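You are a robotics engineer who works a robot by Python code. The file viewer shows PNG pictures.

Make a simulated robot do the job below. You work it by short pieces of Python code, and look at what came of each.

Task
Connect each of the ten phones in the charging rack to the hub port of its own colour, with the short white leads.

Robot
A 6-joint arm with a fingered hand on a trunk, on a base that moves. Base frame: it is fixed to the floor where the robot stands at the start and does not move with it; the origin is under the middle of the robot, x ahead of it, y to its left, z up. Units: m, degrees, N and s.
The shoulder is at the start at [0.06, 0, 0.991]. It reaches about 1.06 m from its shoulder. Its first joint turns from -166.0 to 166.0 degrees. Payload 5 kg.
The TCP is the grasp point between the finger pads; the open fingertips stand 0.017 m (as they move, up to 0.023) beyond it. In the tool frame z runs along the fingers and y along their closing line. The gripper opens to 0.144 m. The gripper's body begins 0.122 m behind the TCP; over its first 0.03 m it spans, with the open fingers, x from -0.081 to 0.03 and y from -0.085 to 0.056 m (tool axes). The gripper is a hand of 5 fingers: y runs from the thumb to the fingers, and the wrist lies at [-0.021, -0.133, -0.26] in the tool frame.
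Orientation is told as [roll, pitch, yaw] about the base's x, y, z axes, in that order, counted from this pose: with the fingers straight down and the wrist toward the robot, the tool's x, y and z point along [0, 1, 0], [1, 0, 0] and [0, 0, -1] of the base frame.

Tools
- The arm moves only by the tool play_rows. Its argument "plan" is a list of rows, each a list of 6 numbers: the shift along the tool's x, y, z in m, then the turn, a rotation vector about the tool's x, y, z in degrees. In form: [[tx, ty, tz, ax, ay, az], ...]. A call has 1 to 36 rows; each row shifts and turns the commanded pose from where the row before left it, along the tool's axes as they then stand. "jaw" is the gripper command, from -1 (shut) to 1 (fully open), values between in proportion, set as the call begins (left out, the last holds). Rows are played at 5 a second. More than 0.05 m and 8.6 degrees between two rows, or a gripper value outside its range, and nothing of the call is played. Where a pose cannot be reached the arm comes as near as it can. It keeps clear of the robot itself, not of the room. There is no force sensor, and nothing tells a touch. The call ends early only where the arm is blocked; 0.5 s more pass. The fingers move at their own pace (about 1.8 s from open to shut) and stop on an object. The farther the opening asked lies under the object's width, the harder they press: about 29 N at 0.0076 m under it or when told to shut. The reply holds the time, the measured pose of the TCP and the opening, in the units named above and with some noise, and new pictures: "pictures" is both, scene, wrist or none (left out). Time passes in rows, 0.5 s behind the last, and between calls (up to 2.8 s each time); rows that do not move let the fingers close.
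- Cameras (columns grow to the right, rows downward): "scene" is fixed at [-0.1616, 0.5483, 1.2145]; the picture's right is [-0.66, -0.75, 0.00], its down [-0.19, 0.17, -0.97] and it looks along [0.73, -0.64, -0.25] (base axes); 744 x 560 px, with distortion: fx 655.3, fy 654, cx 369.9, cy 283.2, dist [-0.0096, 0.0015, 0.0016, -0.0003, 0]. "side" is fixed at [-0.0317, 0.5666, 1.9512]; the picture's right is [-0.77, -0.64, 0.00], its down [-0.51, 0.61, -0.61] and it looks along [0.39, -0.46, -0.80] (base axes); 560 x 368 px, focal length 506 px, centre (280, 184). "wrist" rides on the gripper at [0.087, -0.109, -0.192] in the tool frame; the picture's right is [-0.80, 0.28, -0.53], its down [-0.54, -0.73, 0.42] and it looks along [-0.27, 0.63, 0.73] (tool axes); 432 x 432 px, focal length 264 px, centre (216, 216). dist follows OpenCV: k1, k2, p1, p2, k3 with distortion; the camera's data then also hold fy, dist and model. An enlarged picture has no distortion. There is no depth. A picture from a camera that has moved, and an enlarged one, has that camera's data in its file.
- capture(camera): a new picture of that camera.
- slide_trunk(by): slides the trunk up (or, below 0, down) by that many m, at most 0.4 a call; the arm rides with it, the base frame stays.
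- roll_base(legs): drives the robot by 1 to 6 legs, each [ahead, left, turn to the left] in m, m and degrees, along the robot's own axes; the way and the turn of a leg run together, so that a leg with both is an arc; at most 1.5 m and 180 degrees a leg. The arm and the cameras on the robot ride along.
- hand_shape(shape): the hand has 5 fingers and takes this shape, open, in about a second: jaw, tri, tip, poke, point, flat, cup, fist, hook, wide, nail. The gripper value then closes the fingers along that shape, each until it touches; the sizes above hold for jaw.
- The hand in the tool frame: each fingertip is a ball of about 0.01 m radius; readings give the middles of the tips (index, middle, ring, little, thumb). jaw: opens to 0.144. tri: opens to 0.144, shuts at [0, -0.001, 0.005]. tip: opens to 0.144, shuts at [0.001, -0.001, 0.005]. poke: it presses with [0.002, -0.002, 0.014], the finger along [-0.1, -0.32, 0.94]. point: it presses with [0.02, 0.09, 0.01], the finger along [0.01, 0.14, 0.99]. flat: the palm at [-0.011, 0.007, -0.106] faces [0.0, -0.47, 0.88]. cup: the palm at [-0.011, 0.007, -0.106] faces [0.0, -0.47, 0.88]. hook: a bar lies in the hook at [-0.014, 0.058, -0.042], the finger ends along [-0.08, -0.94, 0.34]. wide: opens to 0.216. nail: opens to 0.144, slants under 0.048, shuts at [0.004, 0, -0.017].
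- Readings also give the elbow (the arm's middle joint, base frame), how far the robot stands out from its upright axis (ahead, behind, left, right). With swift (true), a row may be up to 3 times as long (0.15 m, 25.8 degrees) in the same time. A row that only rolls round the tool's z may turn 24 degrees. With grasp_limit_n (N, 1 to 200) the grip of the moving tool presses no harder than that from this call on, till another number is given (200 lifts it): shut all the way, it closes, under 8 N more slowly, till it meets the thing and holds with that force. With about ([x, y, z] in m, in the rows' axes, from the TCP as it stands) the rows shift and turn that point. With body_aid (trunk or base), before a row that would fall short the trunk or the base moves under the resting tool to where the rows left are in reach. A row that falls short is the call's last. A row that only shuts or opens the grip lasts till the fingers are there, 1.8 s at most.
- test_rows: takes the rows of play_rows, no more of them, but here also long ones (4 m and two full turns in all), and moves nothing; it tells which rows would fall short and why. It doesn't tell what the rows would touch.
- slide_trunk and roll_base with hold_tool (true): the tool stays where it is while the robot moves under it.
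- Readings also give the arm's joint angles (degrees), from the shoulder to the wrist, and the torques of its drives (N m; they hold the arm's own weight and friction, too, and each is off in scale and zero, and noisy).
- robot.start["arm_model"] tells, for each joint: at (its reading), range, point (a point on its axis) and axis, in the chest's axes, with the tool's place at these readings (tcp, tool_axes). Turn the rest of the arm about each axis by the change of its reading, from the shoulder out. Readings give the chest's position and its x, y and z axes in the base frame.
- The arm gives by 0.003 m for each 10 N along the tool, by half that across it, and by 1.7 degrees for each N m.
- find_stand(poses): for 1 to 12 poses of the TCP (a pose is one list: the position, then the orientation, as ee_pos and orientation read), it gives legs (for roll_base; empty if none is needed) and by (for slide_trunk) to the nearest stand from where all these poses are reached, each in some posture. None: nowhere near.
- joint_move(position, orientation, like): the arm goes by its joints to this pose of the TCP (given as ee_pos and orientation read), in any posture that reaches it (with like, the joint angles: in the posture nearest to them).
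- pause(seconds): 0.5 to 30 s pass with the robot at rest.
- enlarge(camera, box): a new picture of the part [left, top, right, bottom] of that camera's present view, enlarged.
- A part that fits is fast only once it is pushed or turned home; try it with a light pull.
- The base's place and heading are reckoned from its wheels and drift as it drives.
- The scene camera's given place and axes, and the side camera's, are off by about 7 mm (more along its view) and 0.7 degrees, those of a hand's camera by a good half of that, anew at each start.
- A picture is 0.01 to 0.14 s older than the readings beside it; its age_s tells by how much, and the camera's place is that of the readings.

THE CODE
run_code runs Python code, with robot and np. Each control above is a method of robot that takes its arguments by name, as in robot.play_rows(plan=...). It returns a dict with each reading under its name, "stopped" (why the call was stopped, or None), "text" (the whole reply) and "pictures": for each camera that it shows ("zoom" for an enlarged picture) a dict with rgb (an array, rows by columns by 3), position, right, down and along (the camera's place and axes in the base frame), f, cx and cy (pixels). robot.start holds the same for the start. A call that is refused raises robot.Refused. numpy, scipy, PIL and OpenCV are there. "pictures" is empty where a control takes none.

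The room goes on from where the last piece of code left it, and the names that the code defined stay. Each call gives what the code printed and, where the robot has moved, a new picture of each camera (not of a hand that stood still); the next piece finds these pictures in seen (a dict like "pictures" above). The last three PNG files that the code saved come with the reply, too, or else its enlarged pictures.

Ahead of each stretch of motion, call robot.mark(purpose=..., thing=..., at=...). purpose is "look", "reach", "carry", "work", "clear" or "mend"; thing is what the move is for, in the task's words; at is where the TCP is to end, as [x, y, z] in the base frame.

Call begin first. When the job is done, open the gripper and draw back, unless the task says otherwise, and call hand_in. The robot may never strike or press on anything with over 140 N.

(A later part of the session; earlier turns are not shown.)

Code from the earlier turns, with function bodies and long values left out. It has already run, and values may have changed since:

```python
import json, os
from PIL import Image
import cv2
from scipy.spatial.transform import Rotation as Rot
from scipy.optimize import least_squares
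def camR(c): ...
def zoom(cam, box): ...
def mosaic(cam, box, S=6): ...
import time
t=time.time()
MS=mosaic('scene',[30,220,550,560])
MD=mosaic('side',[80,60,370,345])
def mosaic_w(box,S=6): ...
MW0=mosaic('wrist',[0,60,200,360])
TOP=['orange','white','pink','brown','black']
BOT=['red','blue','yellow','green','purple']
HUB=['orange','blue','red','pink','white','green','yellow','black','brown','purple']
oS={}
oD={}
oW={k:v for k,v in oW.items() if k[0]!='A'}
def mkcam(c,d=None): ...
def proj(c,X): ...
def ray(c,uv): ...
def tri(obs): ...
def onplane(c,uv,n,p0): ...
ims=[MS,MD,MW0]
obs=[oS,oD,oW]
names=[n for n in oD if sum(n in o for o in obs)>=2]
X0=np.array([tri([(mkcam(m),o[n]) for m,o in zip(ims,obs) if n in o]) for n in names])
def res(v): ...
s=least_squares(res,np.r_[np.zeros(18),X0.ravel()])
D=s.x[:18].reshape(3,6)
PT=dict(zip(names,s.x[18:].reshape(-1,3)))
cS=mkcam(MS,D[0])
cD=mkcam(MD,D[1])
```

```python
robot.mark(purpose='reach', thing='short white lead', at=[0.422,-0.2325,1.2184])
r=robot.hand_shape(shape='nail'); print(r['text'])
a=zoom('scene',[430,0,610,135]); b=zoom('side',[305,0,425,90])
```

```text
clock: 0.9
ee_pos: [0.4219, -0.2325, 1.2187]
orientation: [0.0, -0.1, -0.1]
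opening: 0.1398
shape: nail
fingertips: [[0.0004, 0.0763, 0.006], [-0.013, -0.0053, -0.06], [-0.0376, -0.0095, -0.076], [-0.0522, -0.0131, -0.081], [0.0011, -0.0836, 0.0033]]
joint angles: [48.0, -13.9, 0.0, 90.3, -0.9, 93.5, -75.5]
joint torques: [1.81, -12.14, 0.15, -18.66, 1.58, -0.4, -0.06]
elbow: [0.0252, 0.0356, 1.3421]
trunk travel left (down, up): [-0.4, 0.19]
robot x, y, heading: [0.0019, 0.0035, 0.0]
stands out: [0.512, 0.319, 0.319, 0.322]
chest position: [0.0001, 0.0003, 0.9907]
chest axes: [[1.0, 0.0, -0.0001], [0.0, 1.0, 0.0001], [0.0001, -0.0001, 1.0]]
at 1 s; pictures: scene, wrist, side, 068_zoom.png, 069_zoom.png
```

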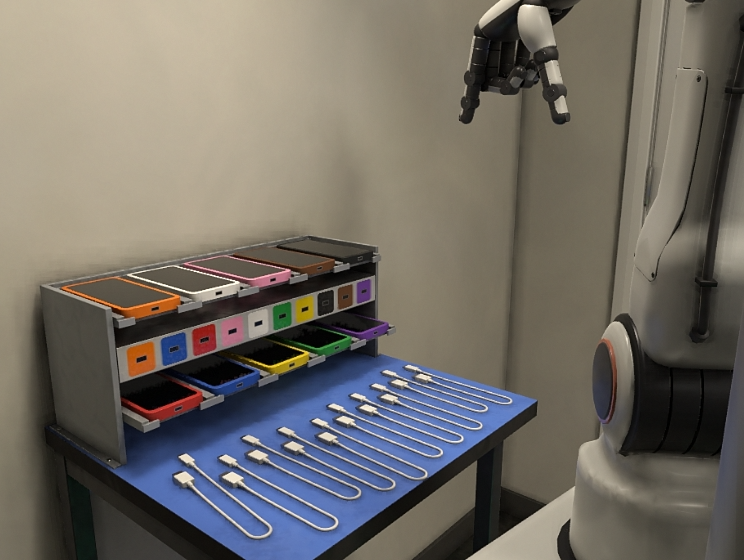

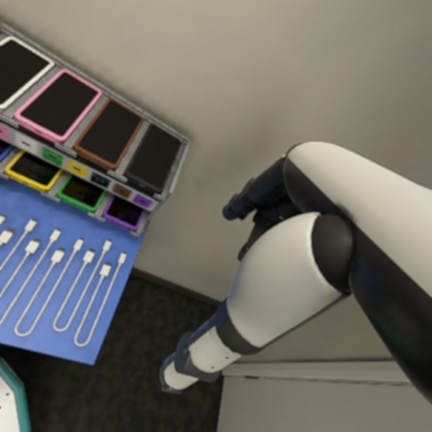

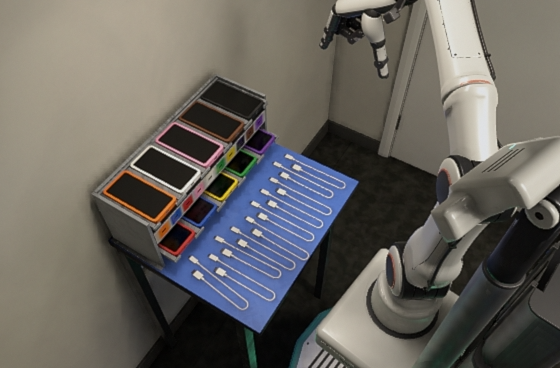

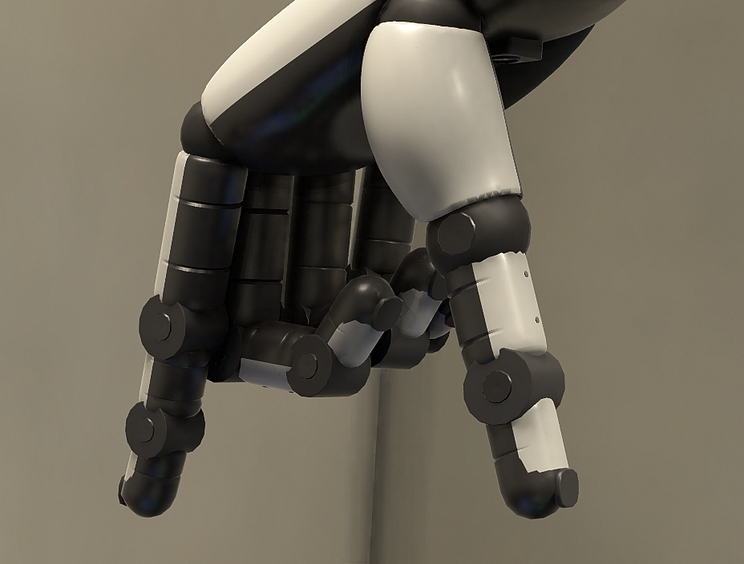

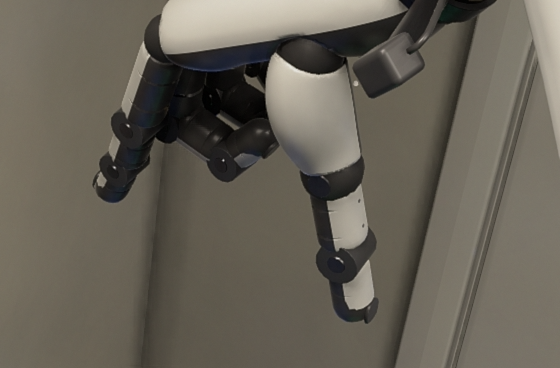

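```python
def show(name,ims,h=None):
    ims=[i['rgb'] if isinstance(i,dict) else i for i in ims]
    h=h or max(i.shape[0] for i in ims)
    ims=[cv2.resize(i,(int(i.shape[1]*h/i.shape[0]),h),interpolation=cv2.INTER_CUBIC) for i in ims]
    Image.fromarray(np.hstack(ims)).save(name+'.png')
a=zoom('scene',[450,90,496,130]); b=zoom('scene',[538,90,584,130]); c=zoom('wrist',[150,340,210,400]); d=zoom('wrist',[212,175,262,225])
show('tips',[a,b,c,d],400)
# plug corners in scene mosaic
def crop(m,x0,y0,x1,y1,s=1):
    return cv2.resize(m['rgb'][y0:y1,x0:x1],None,fx=s,fy=s,interpolation=cv2.INTER_CUBIC)
show('pl',[crop(MS,1240,1270,1480,1490,3),crop(MW0,280,990,420,1250,3)],660)
```

```text
at 1 s; pictures: tips.png, pl.png
```

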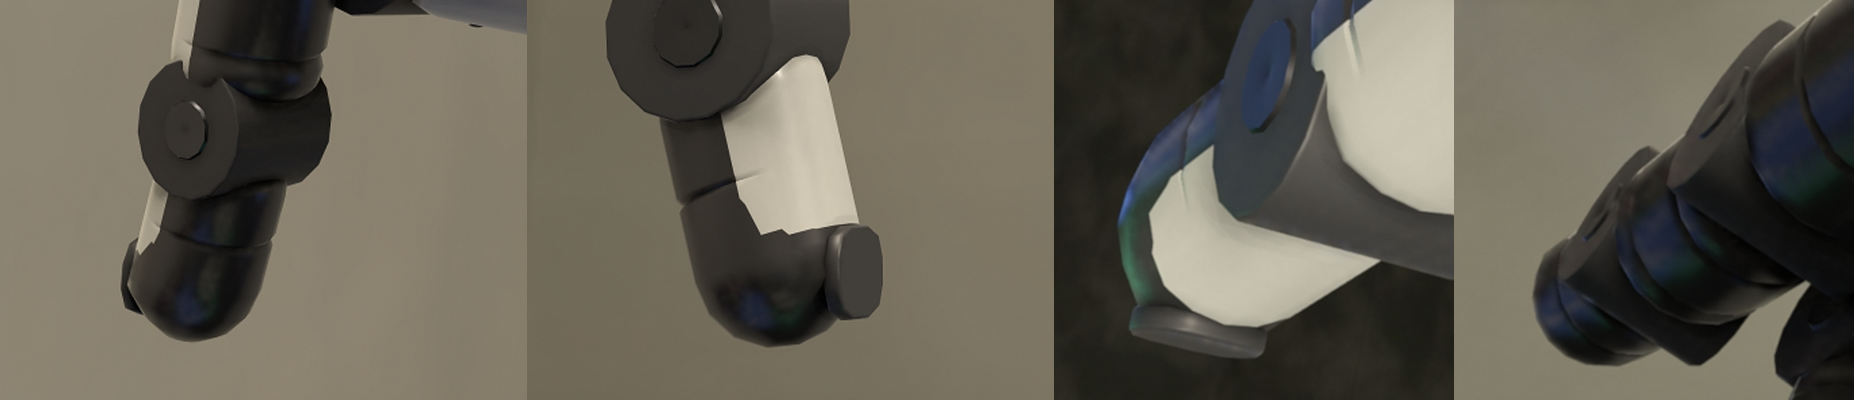

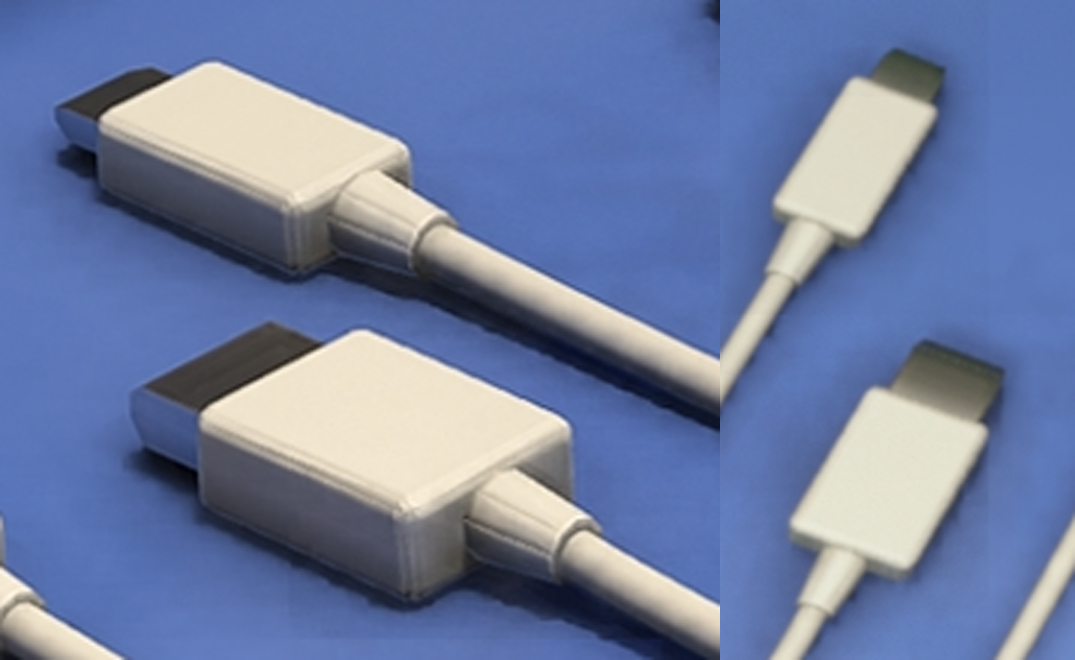

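```python
H=np.array([PT['H'+n] for n in HUB]); T_=np.array([PT['P'+n] for n in TOP]); B_=np.array([PT['P'+n] for n in BOT])
dv=sum(np.linalg.svd(G-G.mean(0))[2][0]*np.sign(np.linalg.svd(G-G.mean(0))[2][0][1]) for G in (H,T_,B_)); dv[2]=0; dv/=np.linalg.norm(dv)
Vv=dv; Uv=np.array([dv[1],-dv[0],0]); Zv=np.array([0,0,1.]); RK=np.array([Uv,Vv,Zv]).T
print('yaw',np.degrees(np.arctan2(Uv[1],Uv[0])))
for n in PT: print(n,PT[n]@RK*1000)
def pc(p): return np.array([1240+p[0]/3,1270+p[1]/3])
for nm,zz,ps in [('A',0.8030,[(198,415),(358,327),(574,425),(407,518)]),('Am',0.8012,[(130,390),(272,320),(325,342),(198,412)]),('C',0.8018,[(97,120),(215,59),(412,148),(295,205)]),('Cm',0.8002,[(57,105),(150,67),(172,75),(98,120)])]:
    Q=np.array([onplane(cS,pc(p),Zv,[0,0,zz]) for p in ps]); print(nm,np.linalg.norm(Q-np.roll(Q,1,0),axis=1)*1000)
for zz,a,b in [(0.803,(407,518),(408,607)),(0.8018,(295,205),(298,277))]:
    q=onplane(cS,pc(a),Zv,[0,0,zz]); print(onplane(cS,pc(b),Uv,q)-q)
# ports
for n,ps in [('Horange',[(635,824),(698,809),(701,843),(638,860)]),('Porange',[(723,524),(773,514),(774,538),(725,549)])]:
    Q=np.array([onplane(cS,p,Uv,PT[n]) for p in ps]); print(n,np.linalg.norm(Q-np.roll(Q,1,0),axis=1)*1000)
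# lips
for nm,a,b in [('lip top',(1032,483),(638,804)),('lip bot',(1163,1049),(745,1005)),('table corner',None,(1669,730)),('table corner',None,(1078,1636))]:
    print(nm,(tri([(cS,a),(cD,b)]) if a else onplane(cD,b,Zv,[0,0,0.795]))@RK*1000)
for p in [(985,1497),(1140,1442),(1572,770),(1345,1197)]: print(onplane(cD,p,Zv,[0,0,0.797])@RK*1000)
```

```text
yaw 8.0423863545476
Porange [607.7208 152.6333 986.3016]
Pwhite [608.3398  57.7369 985.8293]
Ppink [607.7422 -36.3168 986.1471]
Pbrown [ 607.9925 -130.3854  986.0304]
Pblack [ 607.9084 -224.5002  986.113 ]
Horange [616.9365 171.0818 924.7656]
Hblue [616.1106 125.4346 924.9628]
Hred [615.6269  79.5188 925.0136]
Hpink [615.6051  33.3268 925.1148]
Hwhite [615.7561 -12.8502 925.0833]
Hgreen [615.9383 -59.0652 925.0317]
Hyellow [ 615.9656 -105.3143  924.9567]
Hblack [ 616.0658 -151.4986  925.0074]
Hbrown [ 616.0141 -197.429   925.0674]
Hpurple [ 615.9352 -243.6108  925.1489]
Pred [573.5801 152.8267 865.4813]
Pblue [573.9684  58.1208 865.3763]
Pyellow [573.6029 -36.128  865.7109]
Pgreen [ 573.9249 -130.3091  865.2901]
Ppurple [ 573.9714 -224.505   865.5243]
A2 [500.9432  92.0147 803.2375]
A3 [483.5739  47.7058 803.3088]
A4 [468.481    1.1941 803.1078]
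A5 [484.1324 -50.3565 802.6516]
A6 [483.4424 -97.7588 803.1604]
A7 [ 483.2797 -146.5926  803.2395]
A8 [ 505.9555 -200.5501  803.1142]
A9 [ 490.9197 -243.9242  803.1414]
C0 [563.7072 153.3285 802.1807]
C1 [523.4385 121.5158 801.9433]
C2 [541.904   69.8599 802.0778]
C3 [523.6599  23.9657 801.9709]
C4 [507.7002 -23.4593 801.8949]
C5 [523.3979 -73.2423 801.9583]
C6 [ 523.4847 -121.9723  802.014 ]
C7 [ 523.5341 -170.4682  801.9774]
C8 [ 545.6515 -225.1353  801.8777]
C9 [ 531.5177 -267.6751  801.9798]
A [21.7878 15.2418 21.9755 15.7453]
Am [ 6.1143 12.8239  5.2954 12.1393]
C [20.976  11.6698 21.5968 11.0398]
Cm [4.1412 8.2178 2.232  8.0861]
[-0.      0.0003 -0.0066]
[-0.      0.     -0.0057]
Horange [ 7.7078 14.0913  7.3887 14.1481]
Porange [ 5.211  11.2863  5.0144 11.0923]
lip top [602.8669  88.4152 983.2207]
lip bot [568.5941  88.4755 863.1622]
table corner [ 317.2717 -297.2929  795.    ]
table corner [316.5206 223.4895 795.    ]
[378.9436 195.6778 797.    ]
[338.5169 143.2103 797.    ]
[ 345.3412 -250.3993  797.    ]
[323.4464   2.699  797.    ]
at 1 s; pictures: none, as the robot has not moved
```

```python
R0=np.array([[0,1,0],[1,0,0],[0,0,-1.]]).T
def ori2R(o): return Rot.from_euler('xyz',o,degrees=True).as_matrix()@R0
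def R2ori(R): return Rot.from_matrix(R@R0.T).as_euler('xyz',degrees=True)
def W(u,v,z): return RK@np.array([u,v,z])
def toolR(tilt,yaw=0,roll=0):
    t=np.radians(tilt)
    R=np.array([[np.cos(t),0,np.sin(t)],[0,-1,0],[np.sin(t),0,-np.cos(t)]]).T
    return RK@Rot.from_euler('xz',[roll,yaw],degrees=True).as_matrix()@R
CMD=dict(p=np.array([0.422,-0.2325,1.2185]),R=ori2R([0,-0.1,0]))
def rows_from(poses,p=None,R=None):
    p=CMD['p'] if p is None else p; R=CMD['R'] if R is None else R; rows=[]
    for q,Q in poses:
        rows.append([float(x) for x in np.r_[R.T@(q-p),np.degrees(Rot.from_matrix(R.T@Q).as_rotvec())]]); p,R=q,Q
    return rows
for tilt in (25,35):
    ps=[(W(0.45,0.12,0.92),toolR(tilt))]
    for u,v,z in [(0.564,0.153,0.805),(0.56,0.153,0.865),(0.48,0.18,0.805),(0.605,0.171,0.925),(0.597,0.153,0.986),(0.468,0,0.805),(0.53,-0.268,0.805),(0.49,-0.244,0.805),(0.605,-0.244,0.925),(0.597,-0.224,0.986),(0.38,-0.1,0.805)]:
        ps.append((W(u,v,z),toolR(tilt)))
    print(robot.test_rows(plan=rows_from(ps))['text'])
print(R2ori(toolR(35)))
```

```text
would fall short: row 1, 2, 3, 4, 5, 6, 7, 8, 9, 10, 11, 12 (row 1: the arm would meet the robot's body; short by 0.447 m and 75.0 degrees; no clear posture reaches the last pose from here; it does with the base -0.1 m ahead and 0.0 to the left and the trunk moved by -0.15; it does with the tool turned by [-22.0, 18.0, -9.0] degrees about the base axes; with body_aid the robot looks for a place from which the rows are in reach)
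fingertips at the last pose, as now bent (base frame): [[0.404, -0.122, 0.8], [0.353, -0.047, 0.854], [0.324, -0.046, 0.858], [0.308, -0.045, 0.856], [0.38, 0.036, 0.802]]
would fall short: row 1, 2, 3, 4, 5, 6, 7, 8, 9, 10, 11, 12 (row 1: the arm would meet the robot's body; short by 0.447 m and 77.0 degrees; no clear posture reaches the last pose from here; it does with the base -0.071 m ahead and -0.071 to the left and the trunk moved by -0.15; with body_aid the robot looks for a place from which the rows are in reach)
fingertips at the last pose, as now bent (base frame): [[0.405, -0.121, 0.8], [0.345, -0.048, 0.846], [0.316, -0.047, 0.846], [0.3, -0.046, 0.841], [0.38, 0.036, 0.802]]
[ 35.       0.     -81.9576]
at 1 s; pictures: scene, wrist, side
```

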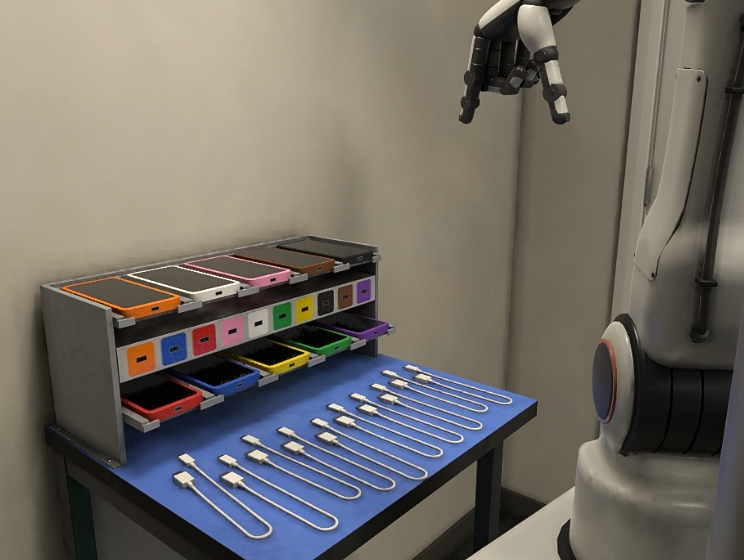

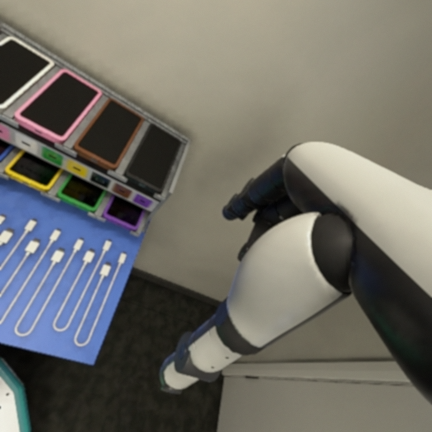

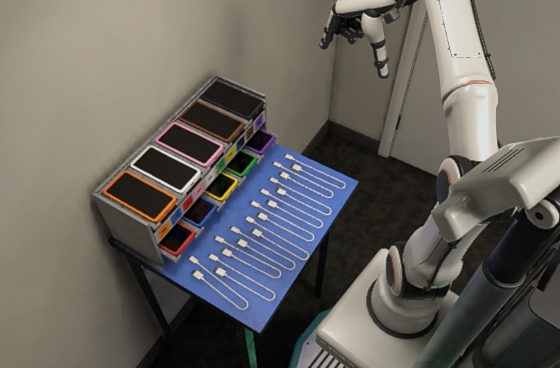

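```python
AM=robot.start['arm_model']
def FK(q,full=False):
    R=np.eye(3); t=np.zeros(3); pts=[]
    for i in range(7):
        ax=np.array(AM['axis'][i]); pt=np.array(AM['point'][i])
        pts.append(R@pt+t)
        if np.linalg.norm(ax)<.5: continue
        Ri=Rot.from_rotvec(ax/np.linalg.norm(ax)*np.radians(q[i]-AM['at'][i])).as_matrix()
        t=R@(pt-Ri@pt)+t; R=R@Ri
    p=R@np.array(AM['tcp'])+t; Q=R@np.array(AM['tool_axes']).T
    return (p,Q,pts) if full else (p,Q)
def IK(p,R,q0,chest=np.array([0,0,0.9907]),h=0):
    Rc=Rot.from_euler('z',h,degrees=True).as_matrix()
    pl=Rc.T@(p-chest); Rl=Rc.T@R
    def f(q):
        a,b=FK(q); return np.r_[(a-pl)*5,Rot.from_matrix(Rl.T@b).as_rotvec(),q[2]*0.01]
    s=least_squares(f,q0); return s.x,np.abs(s.fun).max()
q0=np.array(AM['at'])
KEY=[(0.564,0.153,0.805),(0.48,0.18,0.805),(0.605,0.171,0.925),(0.597,0.153,0.986),(0.468,0,0.805),(0.605,0,0.925),(0.53,-0.268,0.805),(0.49,-0.244,0.805),(0.605,-0.244,0.925),(0.597,-0.224,0.986),(0.42,-0.2,0.9),(0.42,0.1,0.9)]
for ch in ([0,0,0.9907],[-0.15,0,0.9907],[-0.2,0.1,0.9907]):
    print(ch)
    q=q0.copy()
    for k in np.linspace(0,1,8):
        Rk=Rot.from_rotvec(k*Rot.from_matrix(toolR(35)@CMD['R'].T).as_rotvec()).as_matrix()@CMD['R']
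        q,e=IK((CMD['p']+np.array([ch[0],ch[1],0]))*(1-k)+k*W(*KEY[0]),Rk,q,np.array(ch))
    for k in KEY:
        q,e=IK(W(*k),toolR(35),q,np.array(ch)); print(k,np.round(q),round(e,4))
fs=robot.find_stand(poses=[[float(x) for x in np.r_[W(*k),R2ori(toolR(35))]] for k in KEY]); print(fs['text'])
```

```text
[0, 0, 0.9907]
(0.564, 0.153, 0.805) [-49.  21.   0. 121. -80.  72. 165.] 0.0
(0.48, 0.18, 0.805) [-60.  17.  -0. 128. -76.  77. 170.] 0.0
(0.605, 0.171, 0.925) [-48.  15.  -0. 109. -77.  83. 144.] 0.0
(0.597, 0.153, 0.986) [-46.   8.   0. 108. -78.  88. 135.] 0.0
(0.468, 0, 0.805) [-38.   1.  -0. 150. -89.  61. 175.] 0.0
(0.605, 0, 0.925) [-29.   2.  -0. 125. -79.  65. 144.] 0.0
(0.53, -0.268, 0.805) [  15.    7.    0.  142. -128.   30.  185.] 0.0
(0.49, -0.244, 0.805) [  13.    1.   -0.  149. -129.   32.  187.] 0.0
(0.605, -0.244, 0.925) [  7.   1.  -0. 127. -80.  34. 136.] 0.0
(0.597, -0.224, 0.986) [  4.  -6.   0. 125. -69.  41. 121.] 0.0
(0.42, -0.2, 0.9) [  9. -31.  -0. 158. -78.  33. 134.] 0.0
(0.42, 0.1, 0.9) [-59. -10.  -0. 142. -75.  86. 155.] 0.0
[-0.15, 0, 0.9907]
(0.564, 0.153, 0.805) [-37.  35.   0.  99. -80.  68. 153.] 0.0
(0.48, 0.18, 0.805) [-45.  28.  -0. 110. -80.  71. 160.] 0.0
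(0.605, 0.171, 0.925) [-37.  31.   0.  85. -77.  79. 133.] 0.0
(0.597, 0.153, 0.986) [-36.  26.   0.  85. -76.  83. 125.] 0.0
(0.468, 0, 0.805) [-25.  17.   0. 128. -91.  55. 167.] 0.0
(0.605, 0, 0.925) [-21.  22.  -0.  99. -77.  62. 134.] 0.0
(0.53, -0.268, 0.805) [  10.   25.    0.  116. -105.   30.  165.] 0.0
(0.49, -0.244, 0.805) [   9.   19.   -0.  124. -111.   31.  171.] 0.0
(0.605, -0.244, 0.925) [  5.  22.  -0.  99. -72.  39. 125.] 0.0
(0.597, -0.224, 0.986) [  3.  17.  -0.  97. -65.  45. 115.] 0.0
(0.42, -0.2, 0.9) [  5.  -3.  -0. 135. -87.  34. 146.] 0.0
(0.42, 0.1, 0.9) [-41.   5.   0. 126. -79.  73. 150.] 0.0
[-0.2, 0.1, 0.9907]
(0.564, 0.153, 0.805) [-26.  33.   0. 101. -84.  59. 152.] 0.0
(0.48, 0.18, 0.805) [-32.  25.  -0. 115. -85.  61. 160.] 0.0
(0.605, 0.171, 0.925) [-26.  30.   0.  87. -76.  69. 131.] 0.0
(0.597, 0.153, 0.986) [-25.  25.  -0.  86. -74.  72. 123.] 0.0
(0.468, 0, 0.805) [-10.  19.   0. 125. -98.  44. 166.] 0.0
(0.605, 0, 0.925) [-10.  25.   0.  94. -74.  52. 129.] 0.0
(0.53, -0.268, 0.805) [ 19.  34.  -0. 101. -97.  22. 152.] 0.0
(0.49, -0.244, 0.805) [  19.   28.   -0.  110. -108.   23.  164.] 0.0
(0.605, -0.244, 0.925) [ 14.  32.  -0.  84. -60.  34. 109.] 0.0
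(0.597, -0.224, 0.986) [ 13.  27.  -0.  83. -56.  40. 101.] 0.0
(0.42, -0.2, 0.9) [ 18.   7.   0. 123. -86.  23. 141.] 0.0
(0.42, 0.1, 0.9) [-25.   3.   0. 128. -82.  60. 148.] 0.0
legs: [[-0.075, 0.0, 0.0]]
by: 0.0
at 1 s; pictures: scene, wrist, side
```

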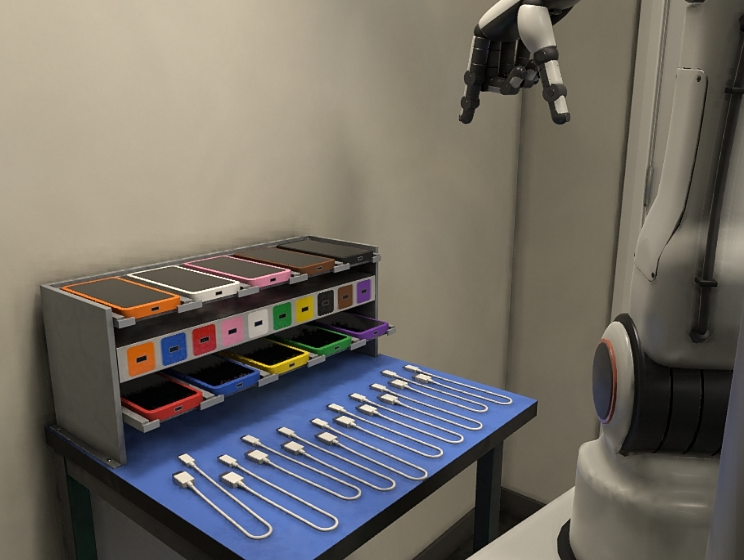

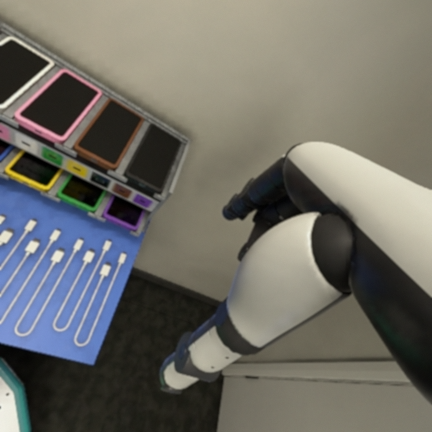

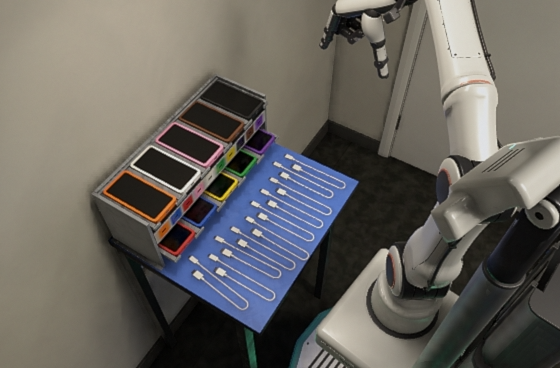

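```python
def segdist(a,b,c,d):
    ts=np.linspace(0,1,30); A=a+(b-a)*ts[:,None]; B=c+(d-c)*np.linspace(0,1,120)[:,None]
    return np.linalg.norm(A[:,None]-B[None],axis=2).min()
for ch in ([0,0,1.15],[-0.15,0,0.9907],[-0.2,0,0.9907],[-0.2,0,0.88]):
  ch=np.array(ch)
  for qs in ([-37,35,0,99,-80,68,153],[-37,35,0,99,100,-68,-20]):
    print(ch); q=np.array(qs,float)
    for k in [KEY[i] for i in (0,1,2,3,4,6,7,9,10)]:
        q,e=IK(W(*k),toolR(35),q,ch); p,Q,pts=FK(q,True); pts=[x+ch for x in pts]
        cl=min(segdist(pts[i],pts[i+1],cS['p'],W(*k)) for i in (3,4,5))
        print('  ',k,np.round(q),round(e,3),'los',round(cl,3),'w5',pts[5]@RK)
```

```text
[0.   0.   1.15]
   (0.564, 0.153, 0.805) [-49.  44.  -0. 117. -87.  62. 188.] 0.0 los 0.061 w5 [0.3973 0.2863 1.0059]
   (0.48, 0.18, 0.805) [-60.  41.  -0. 123. -81.  64. 193.] 0.0 los 0.049 w5 [0.3133 0.3133 1.0059]
   (0.605, 0.171, 0.925) [-48.  31.   0. 113. -81.  70. 167.] 0.0 los 0.091 w5 [0.4383 0.3043 1.1259]
   (0.597, 0.153, 0.986) [-46.  22.   0. 116. -79.  73. 159.] 0.0 los 0.105 w5 [0.4303 0.2863 1.1869]
   (0.468, 0, 0.805) [ -38.   35.   -0.  144. -112.   57.  213.] 0.0 los 0.073 w5 [0.3012 0.1333 1.0059]
   (0.53, -0.268, 0.805) [  15.   37.    0.  137. -160.   51.  211.] 0.0 los 0.104 w5 [ 0.3632 -0.1347  1.0059]
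   (0.49, -0.244, 0.805) [  13.   36.   -0.  144. -163.   56.  214.] 0.0 los 0.103 w5 [ 0.3232 -0.1107  1.0059]
   (0.597, -0.224, 0.986) [   5.   10.   -0.  133. -107.   34.  169.] 0.0 los 0.126 w5 [ 0.4303 -0.0907  1.1869]
   (0.42, -0.2, 0.9) [   9.    7.   -0.  161. -149.   47.  207.] 0.0 los 0.117 w5 [ 0.2532 -0.0667  1.1009]
[0.   0.   1.15]
   (0.564, 0.153, 0.805) [-49.  44.   0. 117. 126. -62.  41.] 0.0 los 0.061 w5 [0.3973 0.2863 1.0059]
   (0.48, 0.18, 0.805) [-60.  41.   0. 123. 133. -64.  48.] 0.0 los 0.049 w5 [0.3133 0.3133 1.0059]
   (0.605, 0.171, 0.925) [-48.  31.  -0. 112. 138. -70.  25.] 0.0 los 0.091 w5 [0.4383 0.3043 1.1259]
   (0.597, 0.153, 0.986) [-46.  22.   0. 116. 141. -73.  20.] 0.0 los 0.105 w5 [0.4303 0.2863 1.1869]
   (0.468, 0, 0.805) [-38.  35.  -0. 144.  99. -57.  64.] 0.0 los 0.073 w5 [0.3013 0.1333 1.0059]
   (0.53, -0.268, 0.805) [ 15.  37.   0. 137.  47. -51.  58.] 0.0 los 0.104 w5 [ 0.3633 -0.1347  1.0059]
   (0.49, -0.244, 0.805) [ 13.  36.  -0. 144.  47. -56.  64.] 0.0 los 0.103 w5 [ 0.3233 -0.1107  1.0059]
   (0.597, -0.224, 0.986) [  4.  10.  -0. 133.  91. -34.   6.] 0.0 los 0.126 w5 [ 0.4303 -0.0907  1.1869]
   (0.42, -0.2, 0.9) [  9.   7.  -0. 161.  55. -47.  52.] 0.0 los 0.117 w5 [ 0.2533 -0.0667  1.1009]
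[-0.15    0.      0.9907]
   (0.564, 0.153, 0.805) [-37.  35.   0.  99. -80.  68. 153.] 0.0 los 0.061 w5 [0.3973 0.2863 1.0059]
   (0.48, 0.18, 0.805) [-45.  28.  -0. 110. -80.  71. 160.] 0.0 los 0.049 w5 [0.3133 0.3133 1.0059]
   (0.605, 0.171, 0.925) [-37.  31.   0.  85. -77.  79. 133.] 0.0 los 0.091 w5 [0.4383 0.3043 1.1259]
   (0.597, 0.153, 0.986) [-36.  26.  -0.  85. -76.  83. 125.] 0.0 los 0.105 w5 [0.4303 0.2863 1.1869]
   (0.468, 0, 0.805) [-25.  17.   0. 128. -91.  55. 167.] 0.0 los 0.073 w5 [0.3013 0.1333 1.0059]
   (0.53, -0.268, 0.805) [  10.   25.    0.  116. -105.   30.  165.] 0.0 los 0.104 w5 [ 0.3633 -0.1347  1.0059]
   (0.49, -0.244, 0.805) [   9.   19.   -0.  124. -111.   31.  171.] 0.0 los 0.103 w5 [ 0.3233 -0.1107  1.0059]
   (0.597, -0.224, 0.986) [  3.  17.   0.  97. -65.  45. 115.] 0.0 los 0.126 w5 [ 0.4303 -0.0907  1.1869]
   (0.42, -0.2, 0.9) [  5.  -3.  -0. 135. -87.  34. 146.] 0.0 los 0.117 w5 [ 0.2533 -0.0667  1.1009]
[-0.15    0.      0.9907]
   (0.564, 0.153, 0.805) [-37.  35.   0.  99. 137. -68.  10.] 0.0 los 0.061 w5 [0.3973 0.2863 1.0059]
   (0.48, 0.18, 0.805) [-45.  28.   0. 110. 139. -71.  19.] 0.0 los 0.049 w5 [0.3133 0.3133 1.0059]
   (0.605, 0.171, 0.925) [-37.  31.   0.  85. 148. -79.  -2.] 0.0 los 0.091 w5 [0.4383 0.3043 1.1259]
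   (0.597, 0.153, 0.986) [-36.  26.  -0.  85. 151. -83.  -7.] 0.0 los 0.105 w5 [0.4303 0.2863 1.1869]
   (0.468, 0, 0.805) [-25.  17.   0. 128. 118. -55.  16.] 0.0 los 0.073 w5 [0.3013 0.1333 1.0059]
   (0.53, -0.268, 0.805) [ 10.  25.  -0. 116.  90. -30.  -0.] 0.0 los 0.104 w5 [ 0.3633 -0.1347  1.0059]
   (0.49, -0.244, 0.805) [  9.  19.  -0. 124.  85. -31.   7.] 0.0 los 0.103 w5 [ 0.3233 -0.1107  1.0059]
   (0.597, -0.224, 0.986) [  3.  17.   0.  97. 138. -45. -42.] 0.0 los 0.126 w5 [ 0.4303 -0.0908  1.1869]
   (0.42, -0.2, 0.9) [  5.  -3.  -0. 135. 110. -34. -16.] 0.0 los 0.117 w5 [ 0.2533 -0.0667  1.1009]
[-0.2     0.      0.9907]
   (0.564, 0.153, 0.805) [-34.  40.   0.  90. -80.  68. 148.] 0.0 los 0.061 w5 [0.3973 0.2863 1.0059]
   (0.48, 0.18, 0.805) [-41.  32.  -0. 103. -80.  70. 155.] 0.0 los 0.049 w5 [0.3133 0.3133 1.0059]
   (0.605, 0.171, 0.925) [-34.  38.  -0.  74. -76.  80. 127.] 0.0 los 0.091 w5 [0.4383 0.3043 1.1259]
   (0.597, 0.153, 0.986) [-33.  33.   0.  74. -76.  83. 121.] 0.0 los 0.105 w5 [0.4303 0.2863 1.1869]
   (0.468, 0, 0.805) [-23.  22.  -0. 120. -90.  54. 163.] 0.0 los 0.073 w5 [0.3013 0.1333 1.0059]
   (0.53, -0.268, 0.805) [  9.  31.   0. 106. -97.  30. 156.] 0.0 los 0.104 w5 [ 0.3633 -0.1347  1.0059]
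   (0.49, -0.244, 0.805) [   8.   25.   -0.  115. -103.   31.  163.] 0.0 los 0.103 w5 [ 0.3233 -0.1107  1.0059]
   (0.597, -0.224, 0.986) [  3.  25.   0.  86. -63.  47. 110.] 0.0 los 0.126 w5 [ 0.4303 -0.0907  1.1869]
   (0.42, -0.2, 0.9) [  4.   4.   0. 127. -86.  35. 144.] 0.0 los 0.117 w5 [ 0.2533 -0.0667  1.1009]
[-0.2     0.      0.9907]
   (0.564, 0.153, 0.805) [-34.  40.   0.  90. 138. -68.   5.] 0.0 los 0.061 w5 [0.3973 0.2863 1.0059]
   (0.48, 0.18, 0.805) [-41.  32.  -0. 103. 139. -70.  14.] 0.0 los 0.049 w5 [0.3133 0.3133 1.0059]
   (0.605, 0.171, 0.925) [-34.  38.   0.  74. 149. -80.  -7.] 0.0 los 0.091 w5 [0.4383 0.3043 1.1259]
   (0.597, 0.153, 0.986) [-33.  33.   0.  74. 152. -83. -12.] 0.0 los 0.105 w5 [0.4303 0.2863 1.1869]
   (0.468, 0, 0.805) [-22.  22.  -0. 120. 118. -54.  11.] 0.0 los 0.073 w5 [0.3013 0.1333 1.0059]
   (0.53, -0.268, 0.805) [  9.  31.  -0. 106.  99. -30.  -9.] 0.0 los 0.104 w5 [ 0.3633 -0.1347  1.0059]
   (0.49, -0.244, 0.805) [  8.  25.  -0. 115.  93. -31.  -1.] 0.0 los 0.103 w5 [ 0.3233 -0.1107  1.0059]
   (0.597, -0.224, 0.986) [  3.  25.   0.  86. 141. -47. -45.] 0.0 los 0.126 w5 [ 0.4303 -0.0908  1.1869]
   (0.42, -0.2, 0.9) [  4.   4.  -0. 127. 112. -35. -18.] 0.0 los 0.117 w5 [ 0.2533 -0.0667  1.1009]
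[-0.2   0.    0.88]
   (0.564, 0.153, 0.805) [-34.  31.  -0.  86. -77.  76. 134.] 0.0 los 0.061 w5 [0.3973 0.2863 1.0059]
   (0.48, 0.18, 0.805) [-41.  22.  -0. 100. -78.  79. 140.] 0.0 los 0.049 w5 [0.3133 0.3133 1.0059]
   (0.605, 0.171, 0.925) [-34.  34.   0.  64. -77.  91. 112.] 0.0 los 0.091 w5 [0.4383 0.3043 1.1259]
   (0.597, 0.153, 0.986) [-33.  31.   0.  61. -77.  95. 104.] 0.0 los 0.105 w5 [0.4303 0.2863 1.1869]
   (0.468, 0, 0.805) [-23.  10.   0. 116. -80.  60. 142.] 0.0 los 0.073 w5 [0.3013 0.1333 1.0059]
   (0.53, -0.268, 0.805) [  9.  21.  -0. 103. -73.  34. 127.] 0.0 los 0.104 w5 [ 0.3633 -0.1347  1.0059]
   (0.49, -0.244, 0.805) [  8.  14.  -0. 112. -77.  34. 133.] 0.0 los 0.103 w5 [ 0.3233 -0.1107  1.0059]
   (0.597, -0.224, 0.986) [  3.  22.   0.  75. -56.  59.  92.] 0.0 los 0.126 w5 [ 0.4303 -0.0907  1.1869]
   (0.42, -0.2, 0.9) [  4.  -4.   0. 119. -65.  43. 115.] 0.0 los 0.117 w5 [ 0.2533 -0.0667  1.1009]
[-0.2   0.    0.88]
   (0.564, 0.153, 0.805) [-34.  31.   0.  86. 146. -76.  -4.] 0.0 los 0.061 w5 [0.3973 0.2863 1.0059]
   (0.48, 0.18, 0.805) [-41.  22.   0. 100. 147. -79.   5.] 0.0 los 0.049 w5 [0.3133 0.3133 1.0059]
   (0.605, 0.171, 0.925) [-34.  34.   0.  64. 157. -91. -14.] 0.0 los 0.091 w5 [0.4383 0.3043 1.1259]
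   (0.597, 0.153, 0.986) [-33.  31.   0.  61. 160. -95. -18.] 0.0 los 0.105 w5 [0.4303 0.2863 1.1869]
   (0.468, 0, 0.805) [-22.  10.   0. 116. 133. -60.  -6.] 0.0 los 0.073 w5 [0.3013 0.1333 1.0059]
   (0.53, -0.268, 0.805) [  9.  21.  -0. 103. 124. -34. -36.] 0.0 los 0.104 w5 [ 0.3633 -0.1348  1.0059]
   (0.49, -0.244, 0.805) [  8.  14.   0. 112. 120. -34. -30.] 0.0 los 0.103 w5 [ 0.3233 -0.1107  1.0059]
   (0.597, -0.224, 0.986) [  3.  22.   0.  75. 155. -59. -56.] 0.0 los 0.126 w5 [ 0.4303 -0.0908  1.1869]
   (0.42, -0.2, 0.9) [  4.  -4.   0. 119. 137. -43. -43.] 0.0 los 0.117 w5 [ 0.2533 -0.0668  1.1009]
at 1 s; pictures: none, as the robot has not moved
```

```python
robot.mark(purpose='reach', thing='short white lead', at=[0.262,-0.2325,1.0985])
r=robot.roll_base(legs=[[-0.16,0,0]]); print(r['stopped'], r['ee_pos'], r['robot x, y, heading'])
r=robot.slide_trunk(by=-0.12); print(r['text'])
```

```text
None [0.2624, -0.2341, 1.2175] [-0.1601, -0.0016, -0.3]
clock: 4.6
ee_pos: [0.2627, -0.2332, 1.0995]
orientation: [0.1, -0.1, 0.0]
opening: 0.1398
shape: nail
fingertips: [[0.0004, 0.0763, 0.006], [-0.0126, -0.0055, -0.067], [-0.0359, -0.0105, -0.0777], [-0.0517, -0.0116, -0.0869], [0.0011, -0.0836, 0.0033]]
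joint angles: [48.0, -13.9, 0.0, 90.2, -0.9, 93.6, -75.5]
joint torques: [0.49, -12.29, 0.14, -17.9, 1.6, -0.43, 0.07]
elbow: [-0.1333, 0.0321, 1.2222]
trunk travel left (down, up): [-0.28, 0.31]
robot x, y, heading: [-0.1601, -0.0016, -0.3]
stands out: [0.512, 0.319, 0.319, 0.322]
chest position: [-0.1591, -0.0, 0.8715]
chest axes: [[1.0, -0.0007, -0.0002], [0.0007, 1.0, 0.0001], [0.0002, -0.0001, 1.0]]
at 5 s; pictures: scene, wrist, side
```

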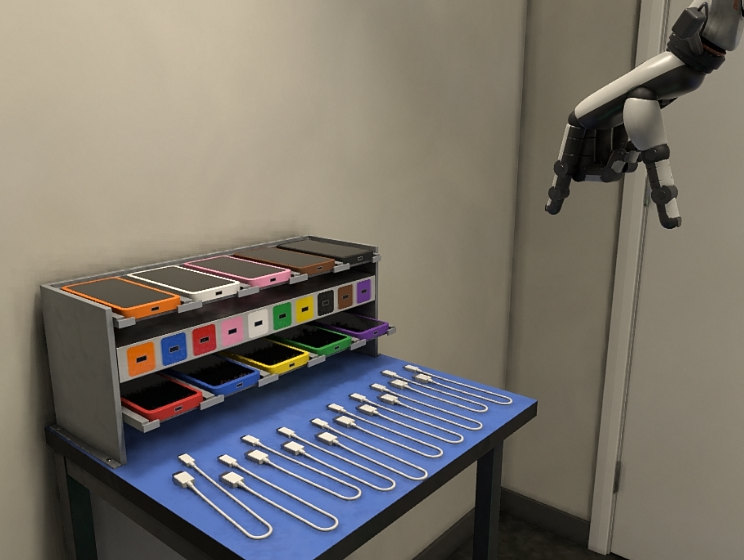

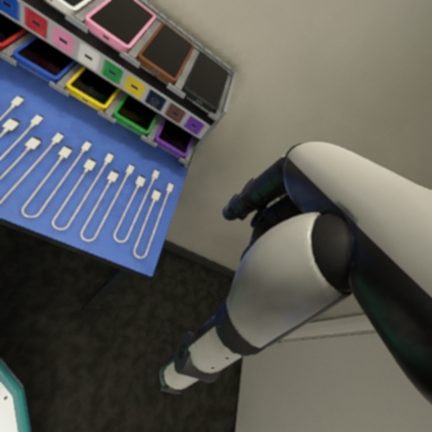

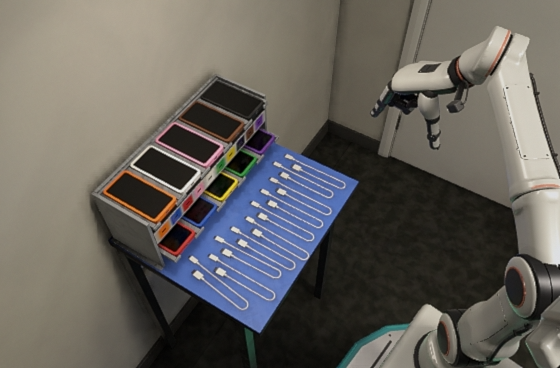

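```python
def mosaic(cam, box, S=6):
    base=robot.start['pictures'][cam]
    H_,W_=base['rgb'].shape[:2]
    tw,th=int(W_/S),int(H_/S)
    box=[int(b) for b in box]
    f=base['f']*S; cx=(base['cx']-box[0])*S; cy=(base['cy']-box[1])*S
    ow,oh=int((box[2]-box[0])*S),int((box[3]-box[1])*S)
    acc=np.zeros((oh,ow,3),np.float32); wt=np.zeros((oh,ow),np.float32)
    nx=max(1,int(np.ceil((box[2]-box[0]-3)/(tw-3)))); ny=max(1,int(np.ceil((box[3]-box[1]-3)/(th-3))))
    for x in np.linspace(box[0],max(box[0],box[2]-tw),nx):
        for y in np.linspace(box[1],max(box[1],box[3]-th),ny):
            x0=max(0,min(int(round(x)),W_-tw)); y0=max(0,min(int(round(y)),H_-th))
            z=zoom(cam,[x0,y0,x0+tw,y0+th])
            s=f/z['f']
            M=np.array([[s,0,cx-0.5-s*(z['cx']-0.5)],[0,s,cy-0.5-s*(z['cy']-0.5)]])
            im=z['rgb'].astype(np.float32)
            m=np.zeros(im.shape[:2],np.float32); m[2:-2,2:-2]=1; m=cv2.blur(m,(9,9),borderType=cv2.BORDER_CONSTANT)*m
            w=cv2.warpAffine(m,M,(ow,oh)); acc+=cv2.warpAffine(im,M,(ow,oh),flags=cv2.INTER_CUBIC)*w[...,None]; wt+=w
    out=dict(z); out.update(rgb=np.clip(acc/np.maximum(wt,1e-3)[...,None],0,255).astype(np.uint8),f=f,cx=cx,cy=cy)
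    return out
MW1=mosaic('wrist',[0,0,240,250],4); MW1['rd']=r
HS1=zoom('scene',[535,110,700,240]); HD1=zoom('side',[360,60,490,160]); HS1['rd']=r
print({k:v for k,v in MW1.items() if k not in('rgb','rd')})
CMD=dict(p=np.array([0.2627,-0.2335,1.0992]),R=ori2R([0.05,-0.1,0]))
def ease(n):
    t=np.arange(1,n+1)/n
    return t*t*(3-2*t)*0.6+0.4*t
def path(wps,step=0.035,rstep=6.5,p=None,R=None,nmin=2,blend=0.02):
    # smooth path through waypoints [(p,R)], corners rounded, eased speed
    p=CMD['p'] if p is None else p; R=CMD['R'] if R is None else R
    P=[p]+[w[0] for w in wps]; Rs=[R]+[w[1] for w in wps]
    L=[max(np.linalg.norm(P[i+1]-P[i])/step,np.degrees(Rot.from_matrix(Rs[i].T@Rs[i+1]).magnitude())/rstep,1e-6) for i in range(len(wps))]
    S=np.r_[0,np.cumsum(L)]; n=max(nmin,int(np.ceil(S[-1]*1.05)))
    from scipy.spatial.transform import Slerp
    sl=Slerp(S,Rot.from_matrix(np.array(Rs))); P=np.array(P); out=[]
    for t in ease(n):
        s=min(t*S[-1],S[-1]); h=min(blend/step,s,S[-1]-s)
        ss=s+np.linspace(-h,h,7)
        out.append((np.array([np.interp(ss,S,P[:,k]).mean() for k in range(3)]),sl(s).as_matrix()))
    return out
ps=path([(W(0.36,-0.1,1.03),toolR(15,45)),(W(0.47,0.12,0.90),toolR(35))])
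print(len(ps)); print(robot.test_rows(plan=rows_from(ps))['text'])
q=np.array(r['joint angles'])
for p_,R_ in ps:
    q,e=IK(p_,R_,q,np.array(r['chest position'])); print(np.round(q),round(e,3))
```

```text
{'position': array([ 0.1544, -0.1464,  1.2903]), 'right': array([ 0.2843, -0.7967,  0.5333]), 'down': array([-0.7262, -0.5422, -0.4228]), 'along': array([ 0.626 , -0.2671, -0.7327]), 'f': 1058.0, 'cx': 864.0, 'cy': 864.0, 'age_s': 0.097}
16
every row is in reach
fingertips at the last pose, as now bent (base frame): [[0.464, 0.109, 0.894], [0.4, 0.182, 0.946], [0.374, 0.185, 0.942], [0.356, 0.182, 0.94], [0.439, 0.266, 0.896]]
[ 46. -15.  -0.  92.  -1.  90. -70.] 0.0
[ 42. -17.  -0.  95.  -1.  86. -62.] 0.0
[ 38. -19.   0.  98.  -2.  81. -51.] 0.0
[ 32. -21.  -0. 101.  -5.  76. -38.] 0.0
[ 25. -22.  -0. 104.  -9.  71. -22.] 0.0
[ 18. -23.  -0. 107. -15.  67.  -5.] 0.0
[ 10. -22.  -0. 108. -23.  64.  14.] 0.0
[  2. -22.  -0. 111. -32.  62.  34.] 0.0
[ -7. -22.   0. 115. -43.  61.  55.] 0.0
[-15. -19.   0. 116. -53.  63.  74.] 0.0
[-22. -16.  -0. 117. -62.  66.  90.] 0.0
[-27. -11.  -0. 116. -68.  71. 103.] 0.0
[-32.  -6.  -0. 114. -72.  75. 112.] 0.0
[-35.  -1.  -0. 111. -74.  79. 120.] 0.0
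[-37.   3.   0. 109. -76.  82. 125.] 0.0
[-39.   6.   0. 107. -77.  84. 128.] 0.0
at 5 s; pictures: scene, wrist, side, 091_zoom.png, 092_zoom.png, 093_zoom.png
```

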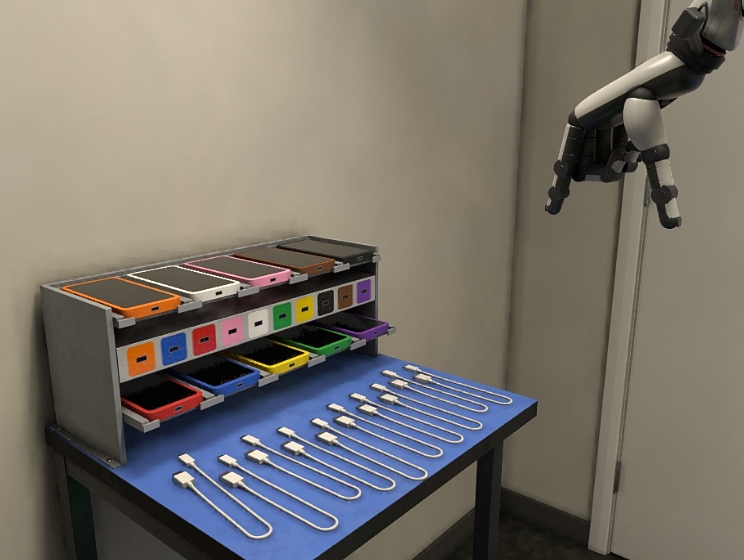

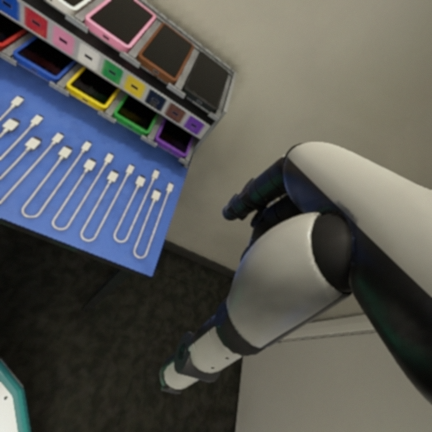

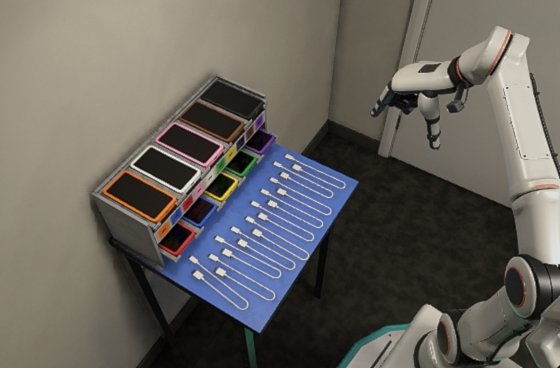

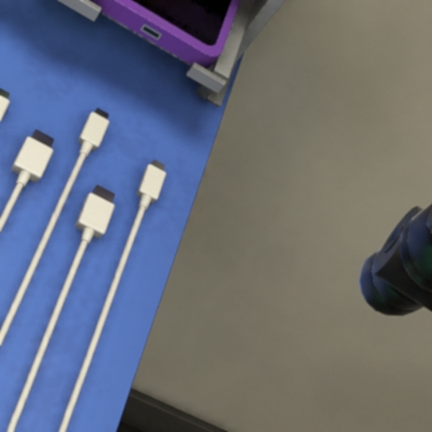

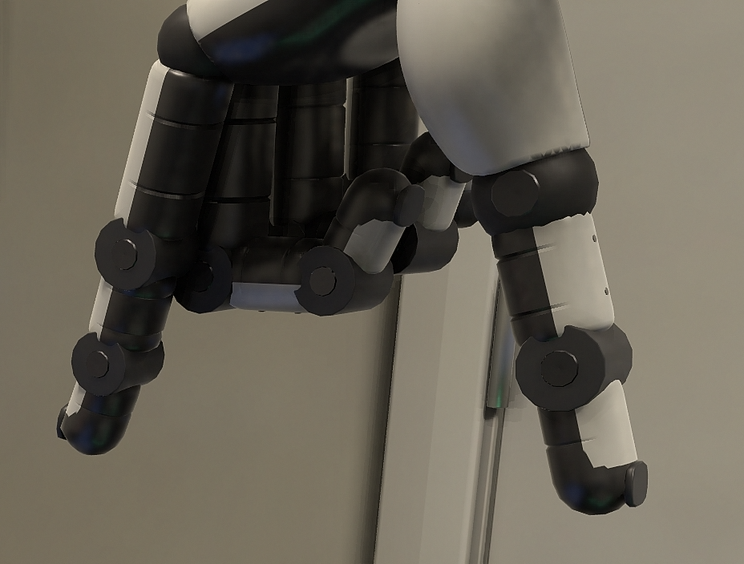

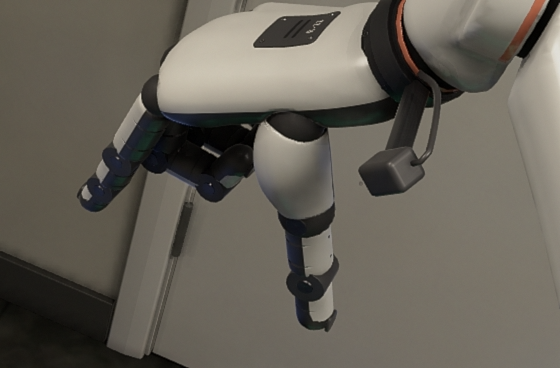

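```python
LOG=[]
def play(poses,jaw=None,**kw):
    rows=rows_from(poses)
    a=dict(plan=rows); a.update(kw)
    if jaw is not None: a['jaw']=float(jaw)
    r=robot.play_rows(**a)
    CMD['p'],CMD['R']=poses[-1][0].copy(),poses[-1][1].copy()
    global RD; RD=r; LOG.append((dict(CMD),{k:v for k,v in r.items() if k!='pictures'}))
    rep(r); return r
def rep(r):
    p=np.array(r['ee_pos']); R=ori2R(r['orientation'])
    print('t',r['clock'],'stop',r['stopped'],'tcp',np.round(p@RK*1000,1),'err',np.round((p-CMD['p'])@RK*1000,1),'rot',np.round(np.degrees(Rot.from_matrix(R@CMD['R'].T).as_rotvec())@RK,2),'open',r['opening'],'tips',np.array(r['fingertips'])[[0,4]].ravel()*1000,'chz',r['chest position'][2])
def J(o): return o/0.072-1
def mark(purpose,thing,p): robot.mark(purpose=purpose,thing=thing,at=[float(round(x,4)) for x in p])
tgt=W(0.50,0.15,0.87)
mark('reach','short white lead',tgt)
r=play(path([(W(0.36,-0.1,1.03),toolR(15,45)),(tgt,toolR(35))],step=0.03,rstep=5.5,blend=0.06),jaw=J(0.022)); print(r['text'])
```

```text
t 9.7 stop None tcp [501.2 149.  869.2] err [ 1.2 -1.  -0.8] rot [-0.3   0.2  -0.04] open 0.0228 tips [  4.4  21.6 -16.6   2.7 -21.7 -18.4] chz 0.8709
clock: 9.7
ee_pos: [0.4754, 0.2177, 0.8692]
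orientation: [34.8, -0.3, -82.0]
opening: 0.0228
shape: nail
fingertips: [[0.0044, 0.0216, -0.0166], [-0.0128, -0.0054, -0.0673], [-0.0345, -0.0103, -0.0779], [-0.051, -0.0118, -0.0877], [0.0027, -0.0217, -0.0184]]
joint angles: [-40.0, 13.3, 0.0, 101.4, -77.3, 83.5, 131.2]
joint torques: [0.92, -22.78, -0.14, -16.62, -2.73, -0.18, -0.08]
elbow: [-0.0087, 0.0761, 1.2043]
joints allow a turn about the tool's z of: [100.0, -100.0]
trunk travel left (down, up): [-0.28, 0.31]
robot x, y, heading: [-0.1602, -0.0016, -0.3]
stands out: [0.646, 0.319, 0.395, 0.319]
chest position: [-0.16, 0.0015, 0.8709]
chest axes: [[1.0, -0.0007, -0.0007], [0.0007, 1.0, -0.0012], [0.0007, 0.0012, 1.0]]
at 10 s; pictures: scene, wrist, side
```

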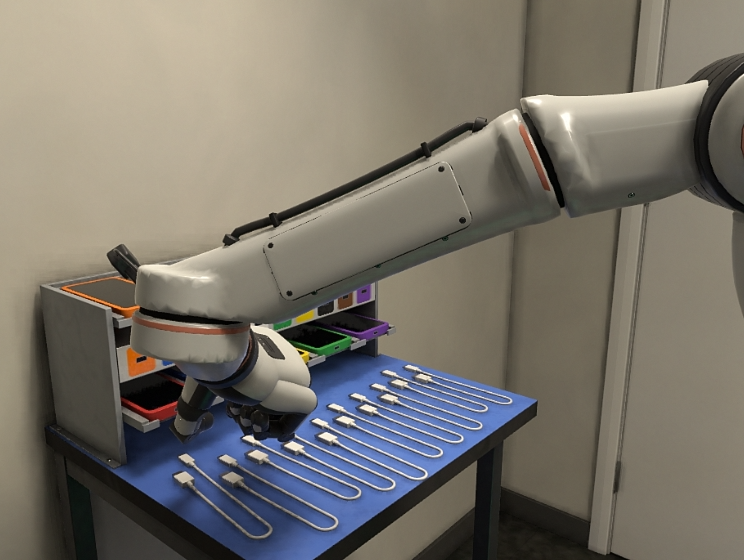

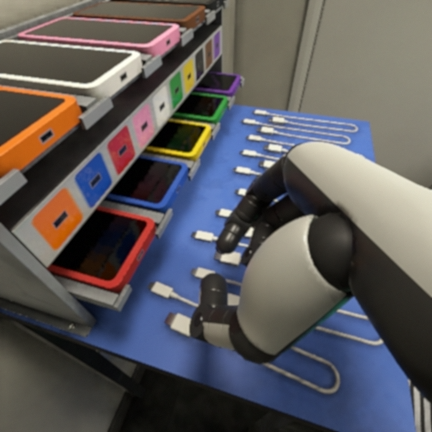

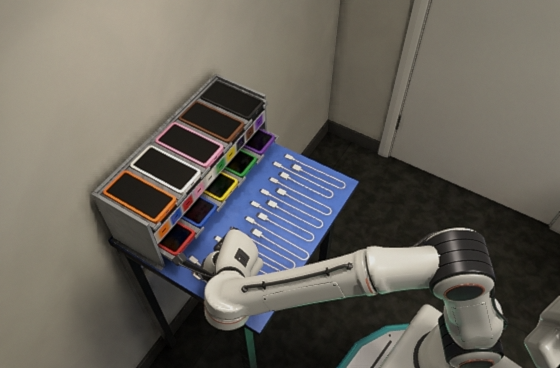

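```python
MW2=mosaic('wrist',[0,20,320,380],4); MW2['rd']=r
HS2=zoom('scene',[160,350,330,478]); HS2['rd']=r
a=zoom('wrist',[175,205,295,365]); b=zoom('side',[170,215,280,290])
Image.fromarray(MW2['rgb']).save('a.png'); show('b',[HS2,a,b],560)
```

```text
at 10 s; pictures: a.png
```

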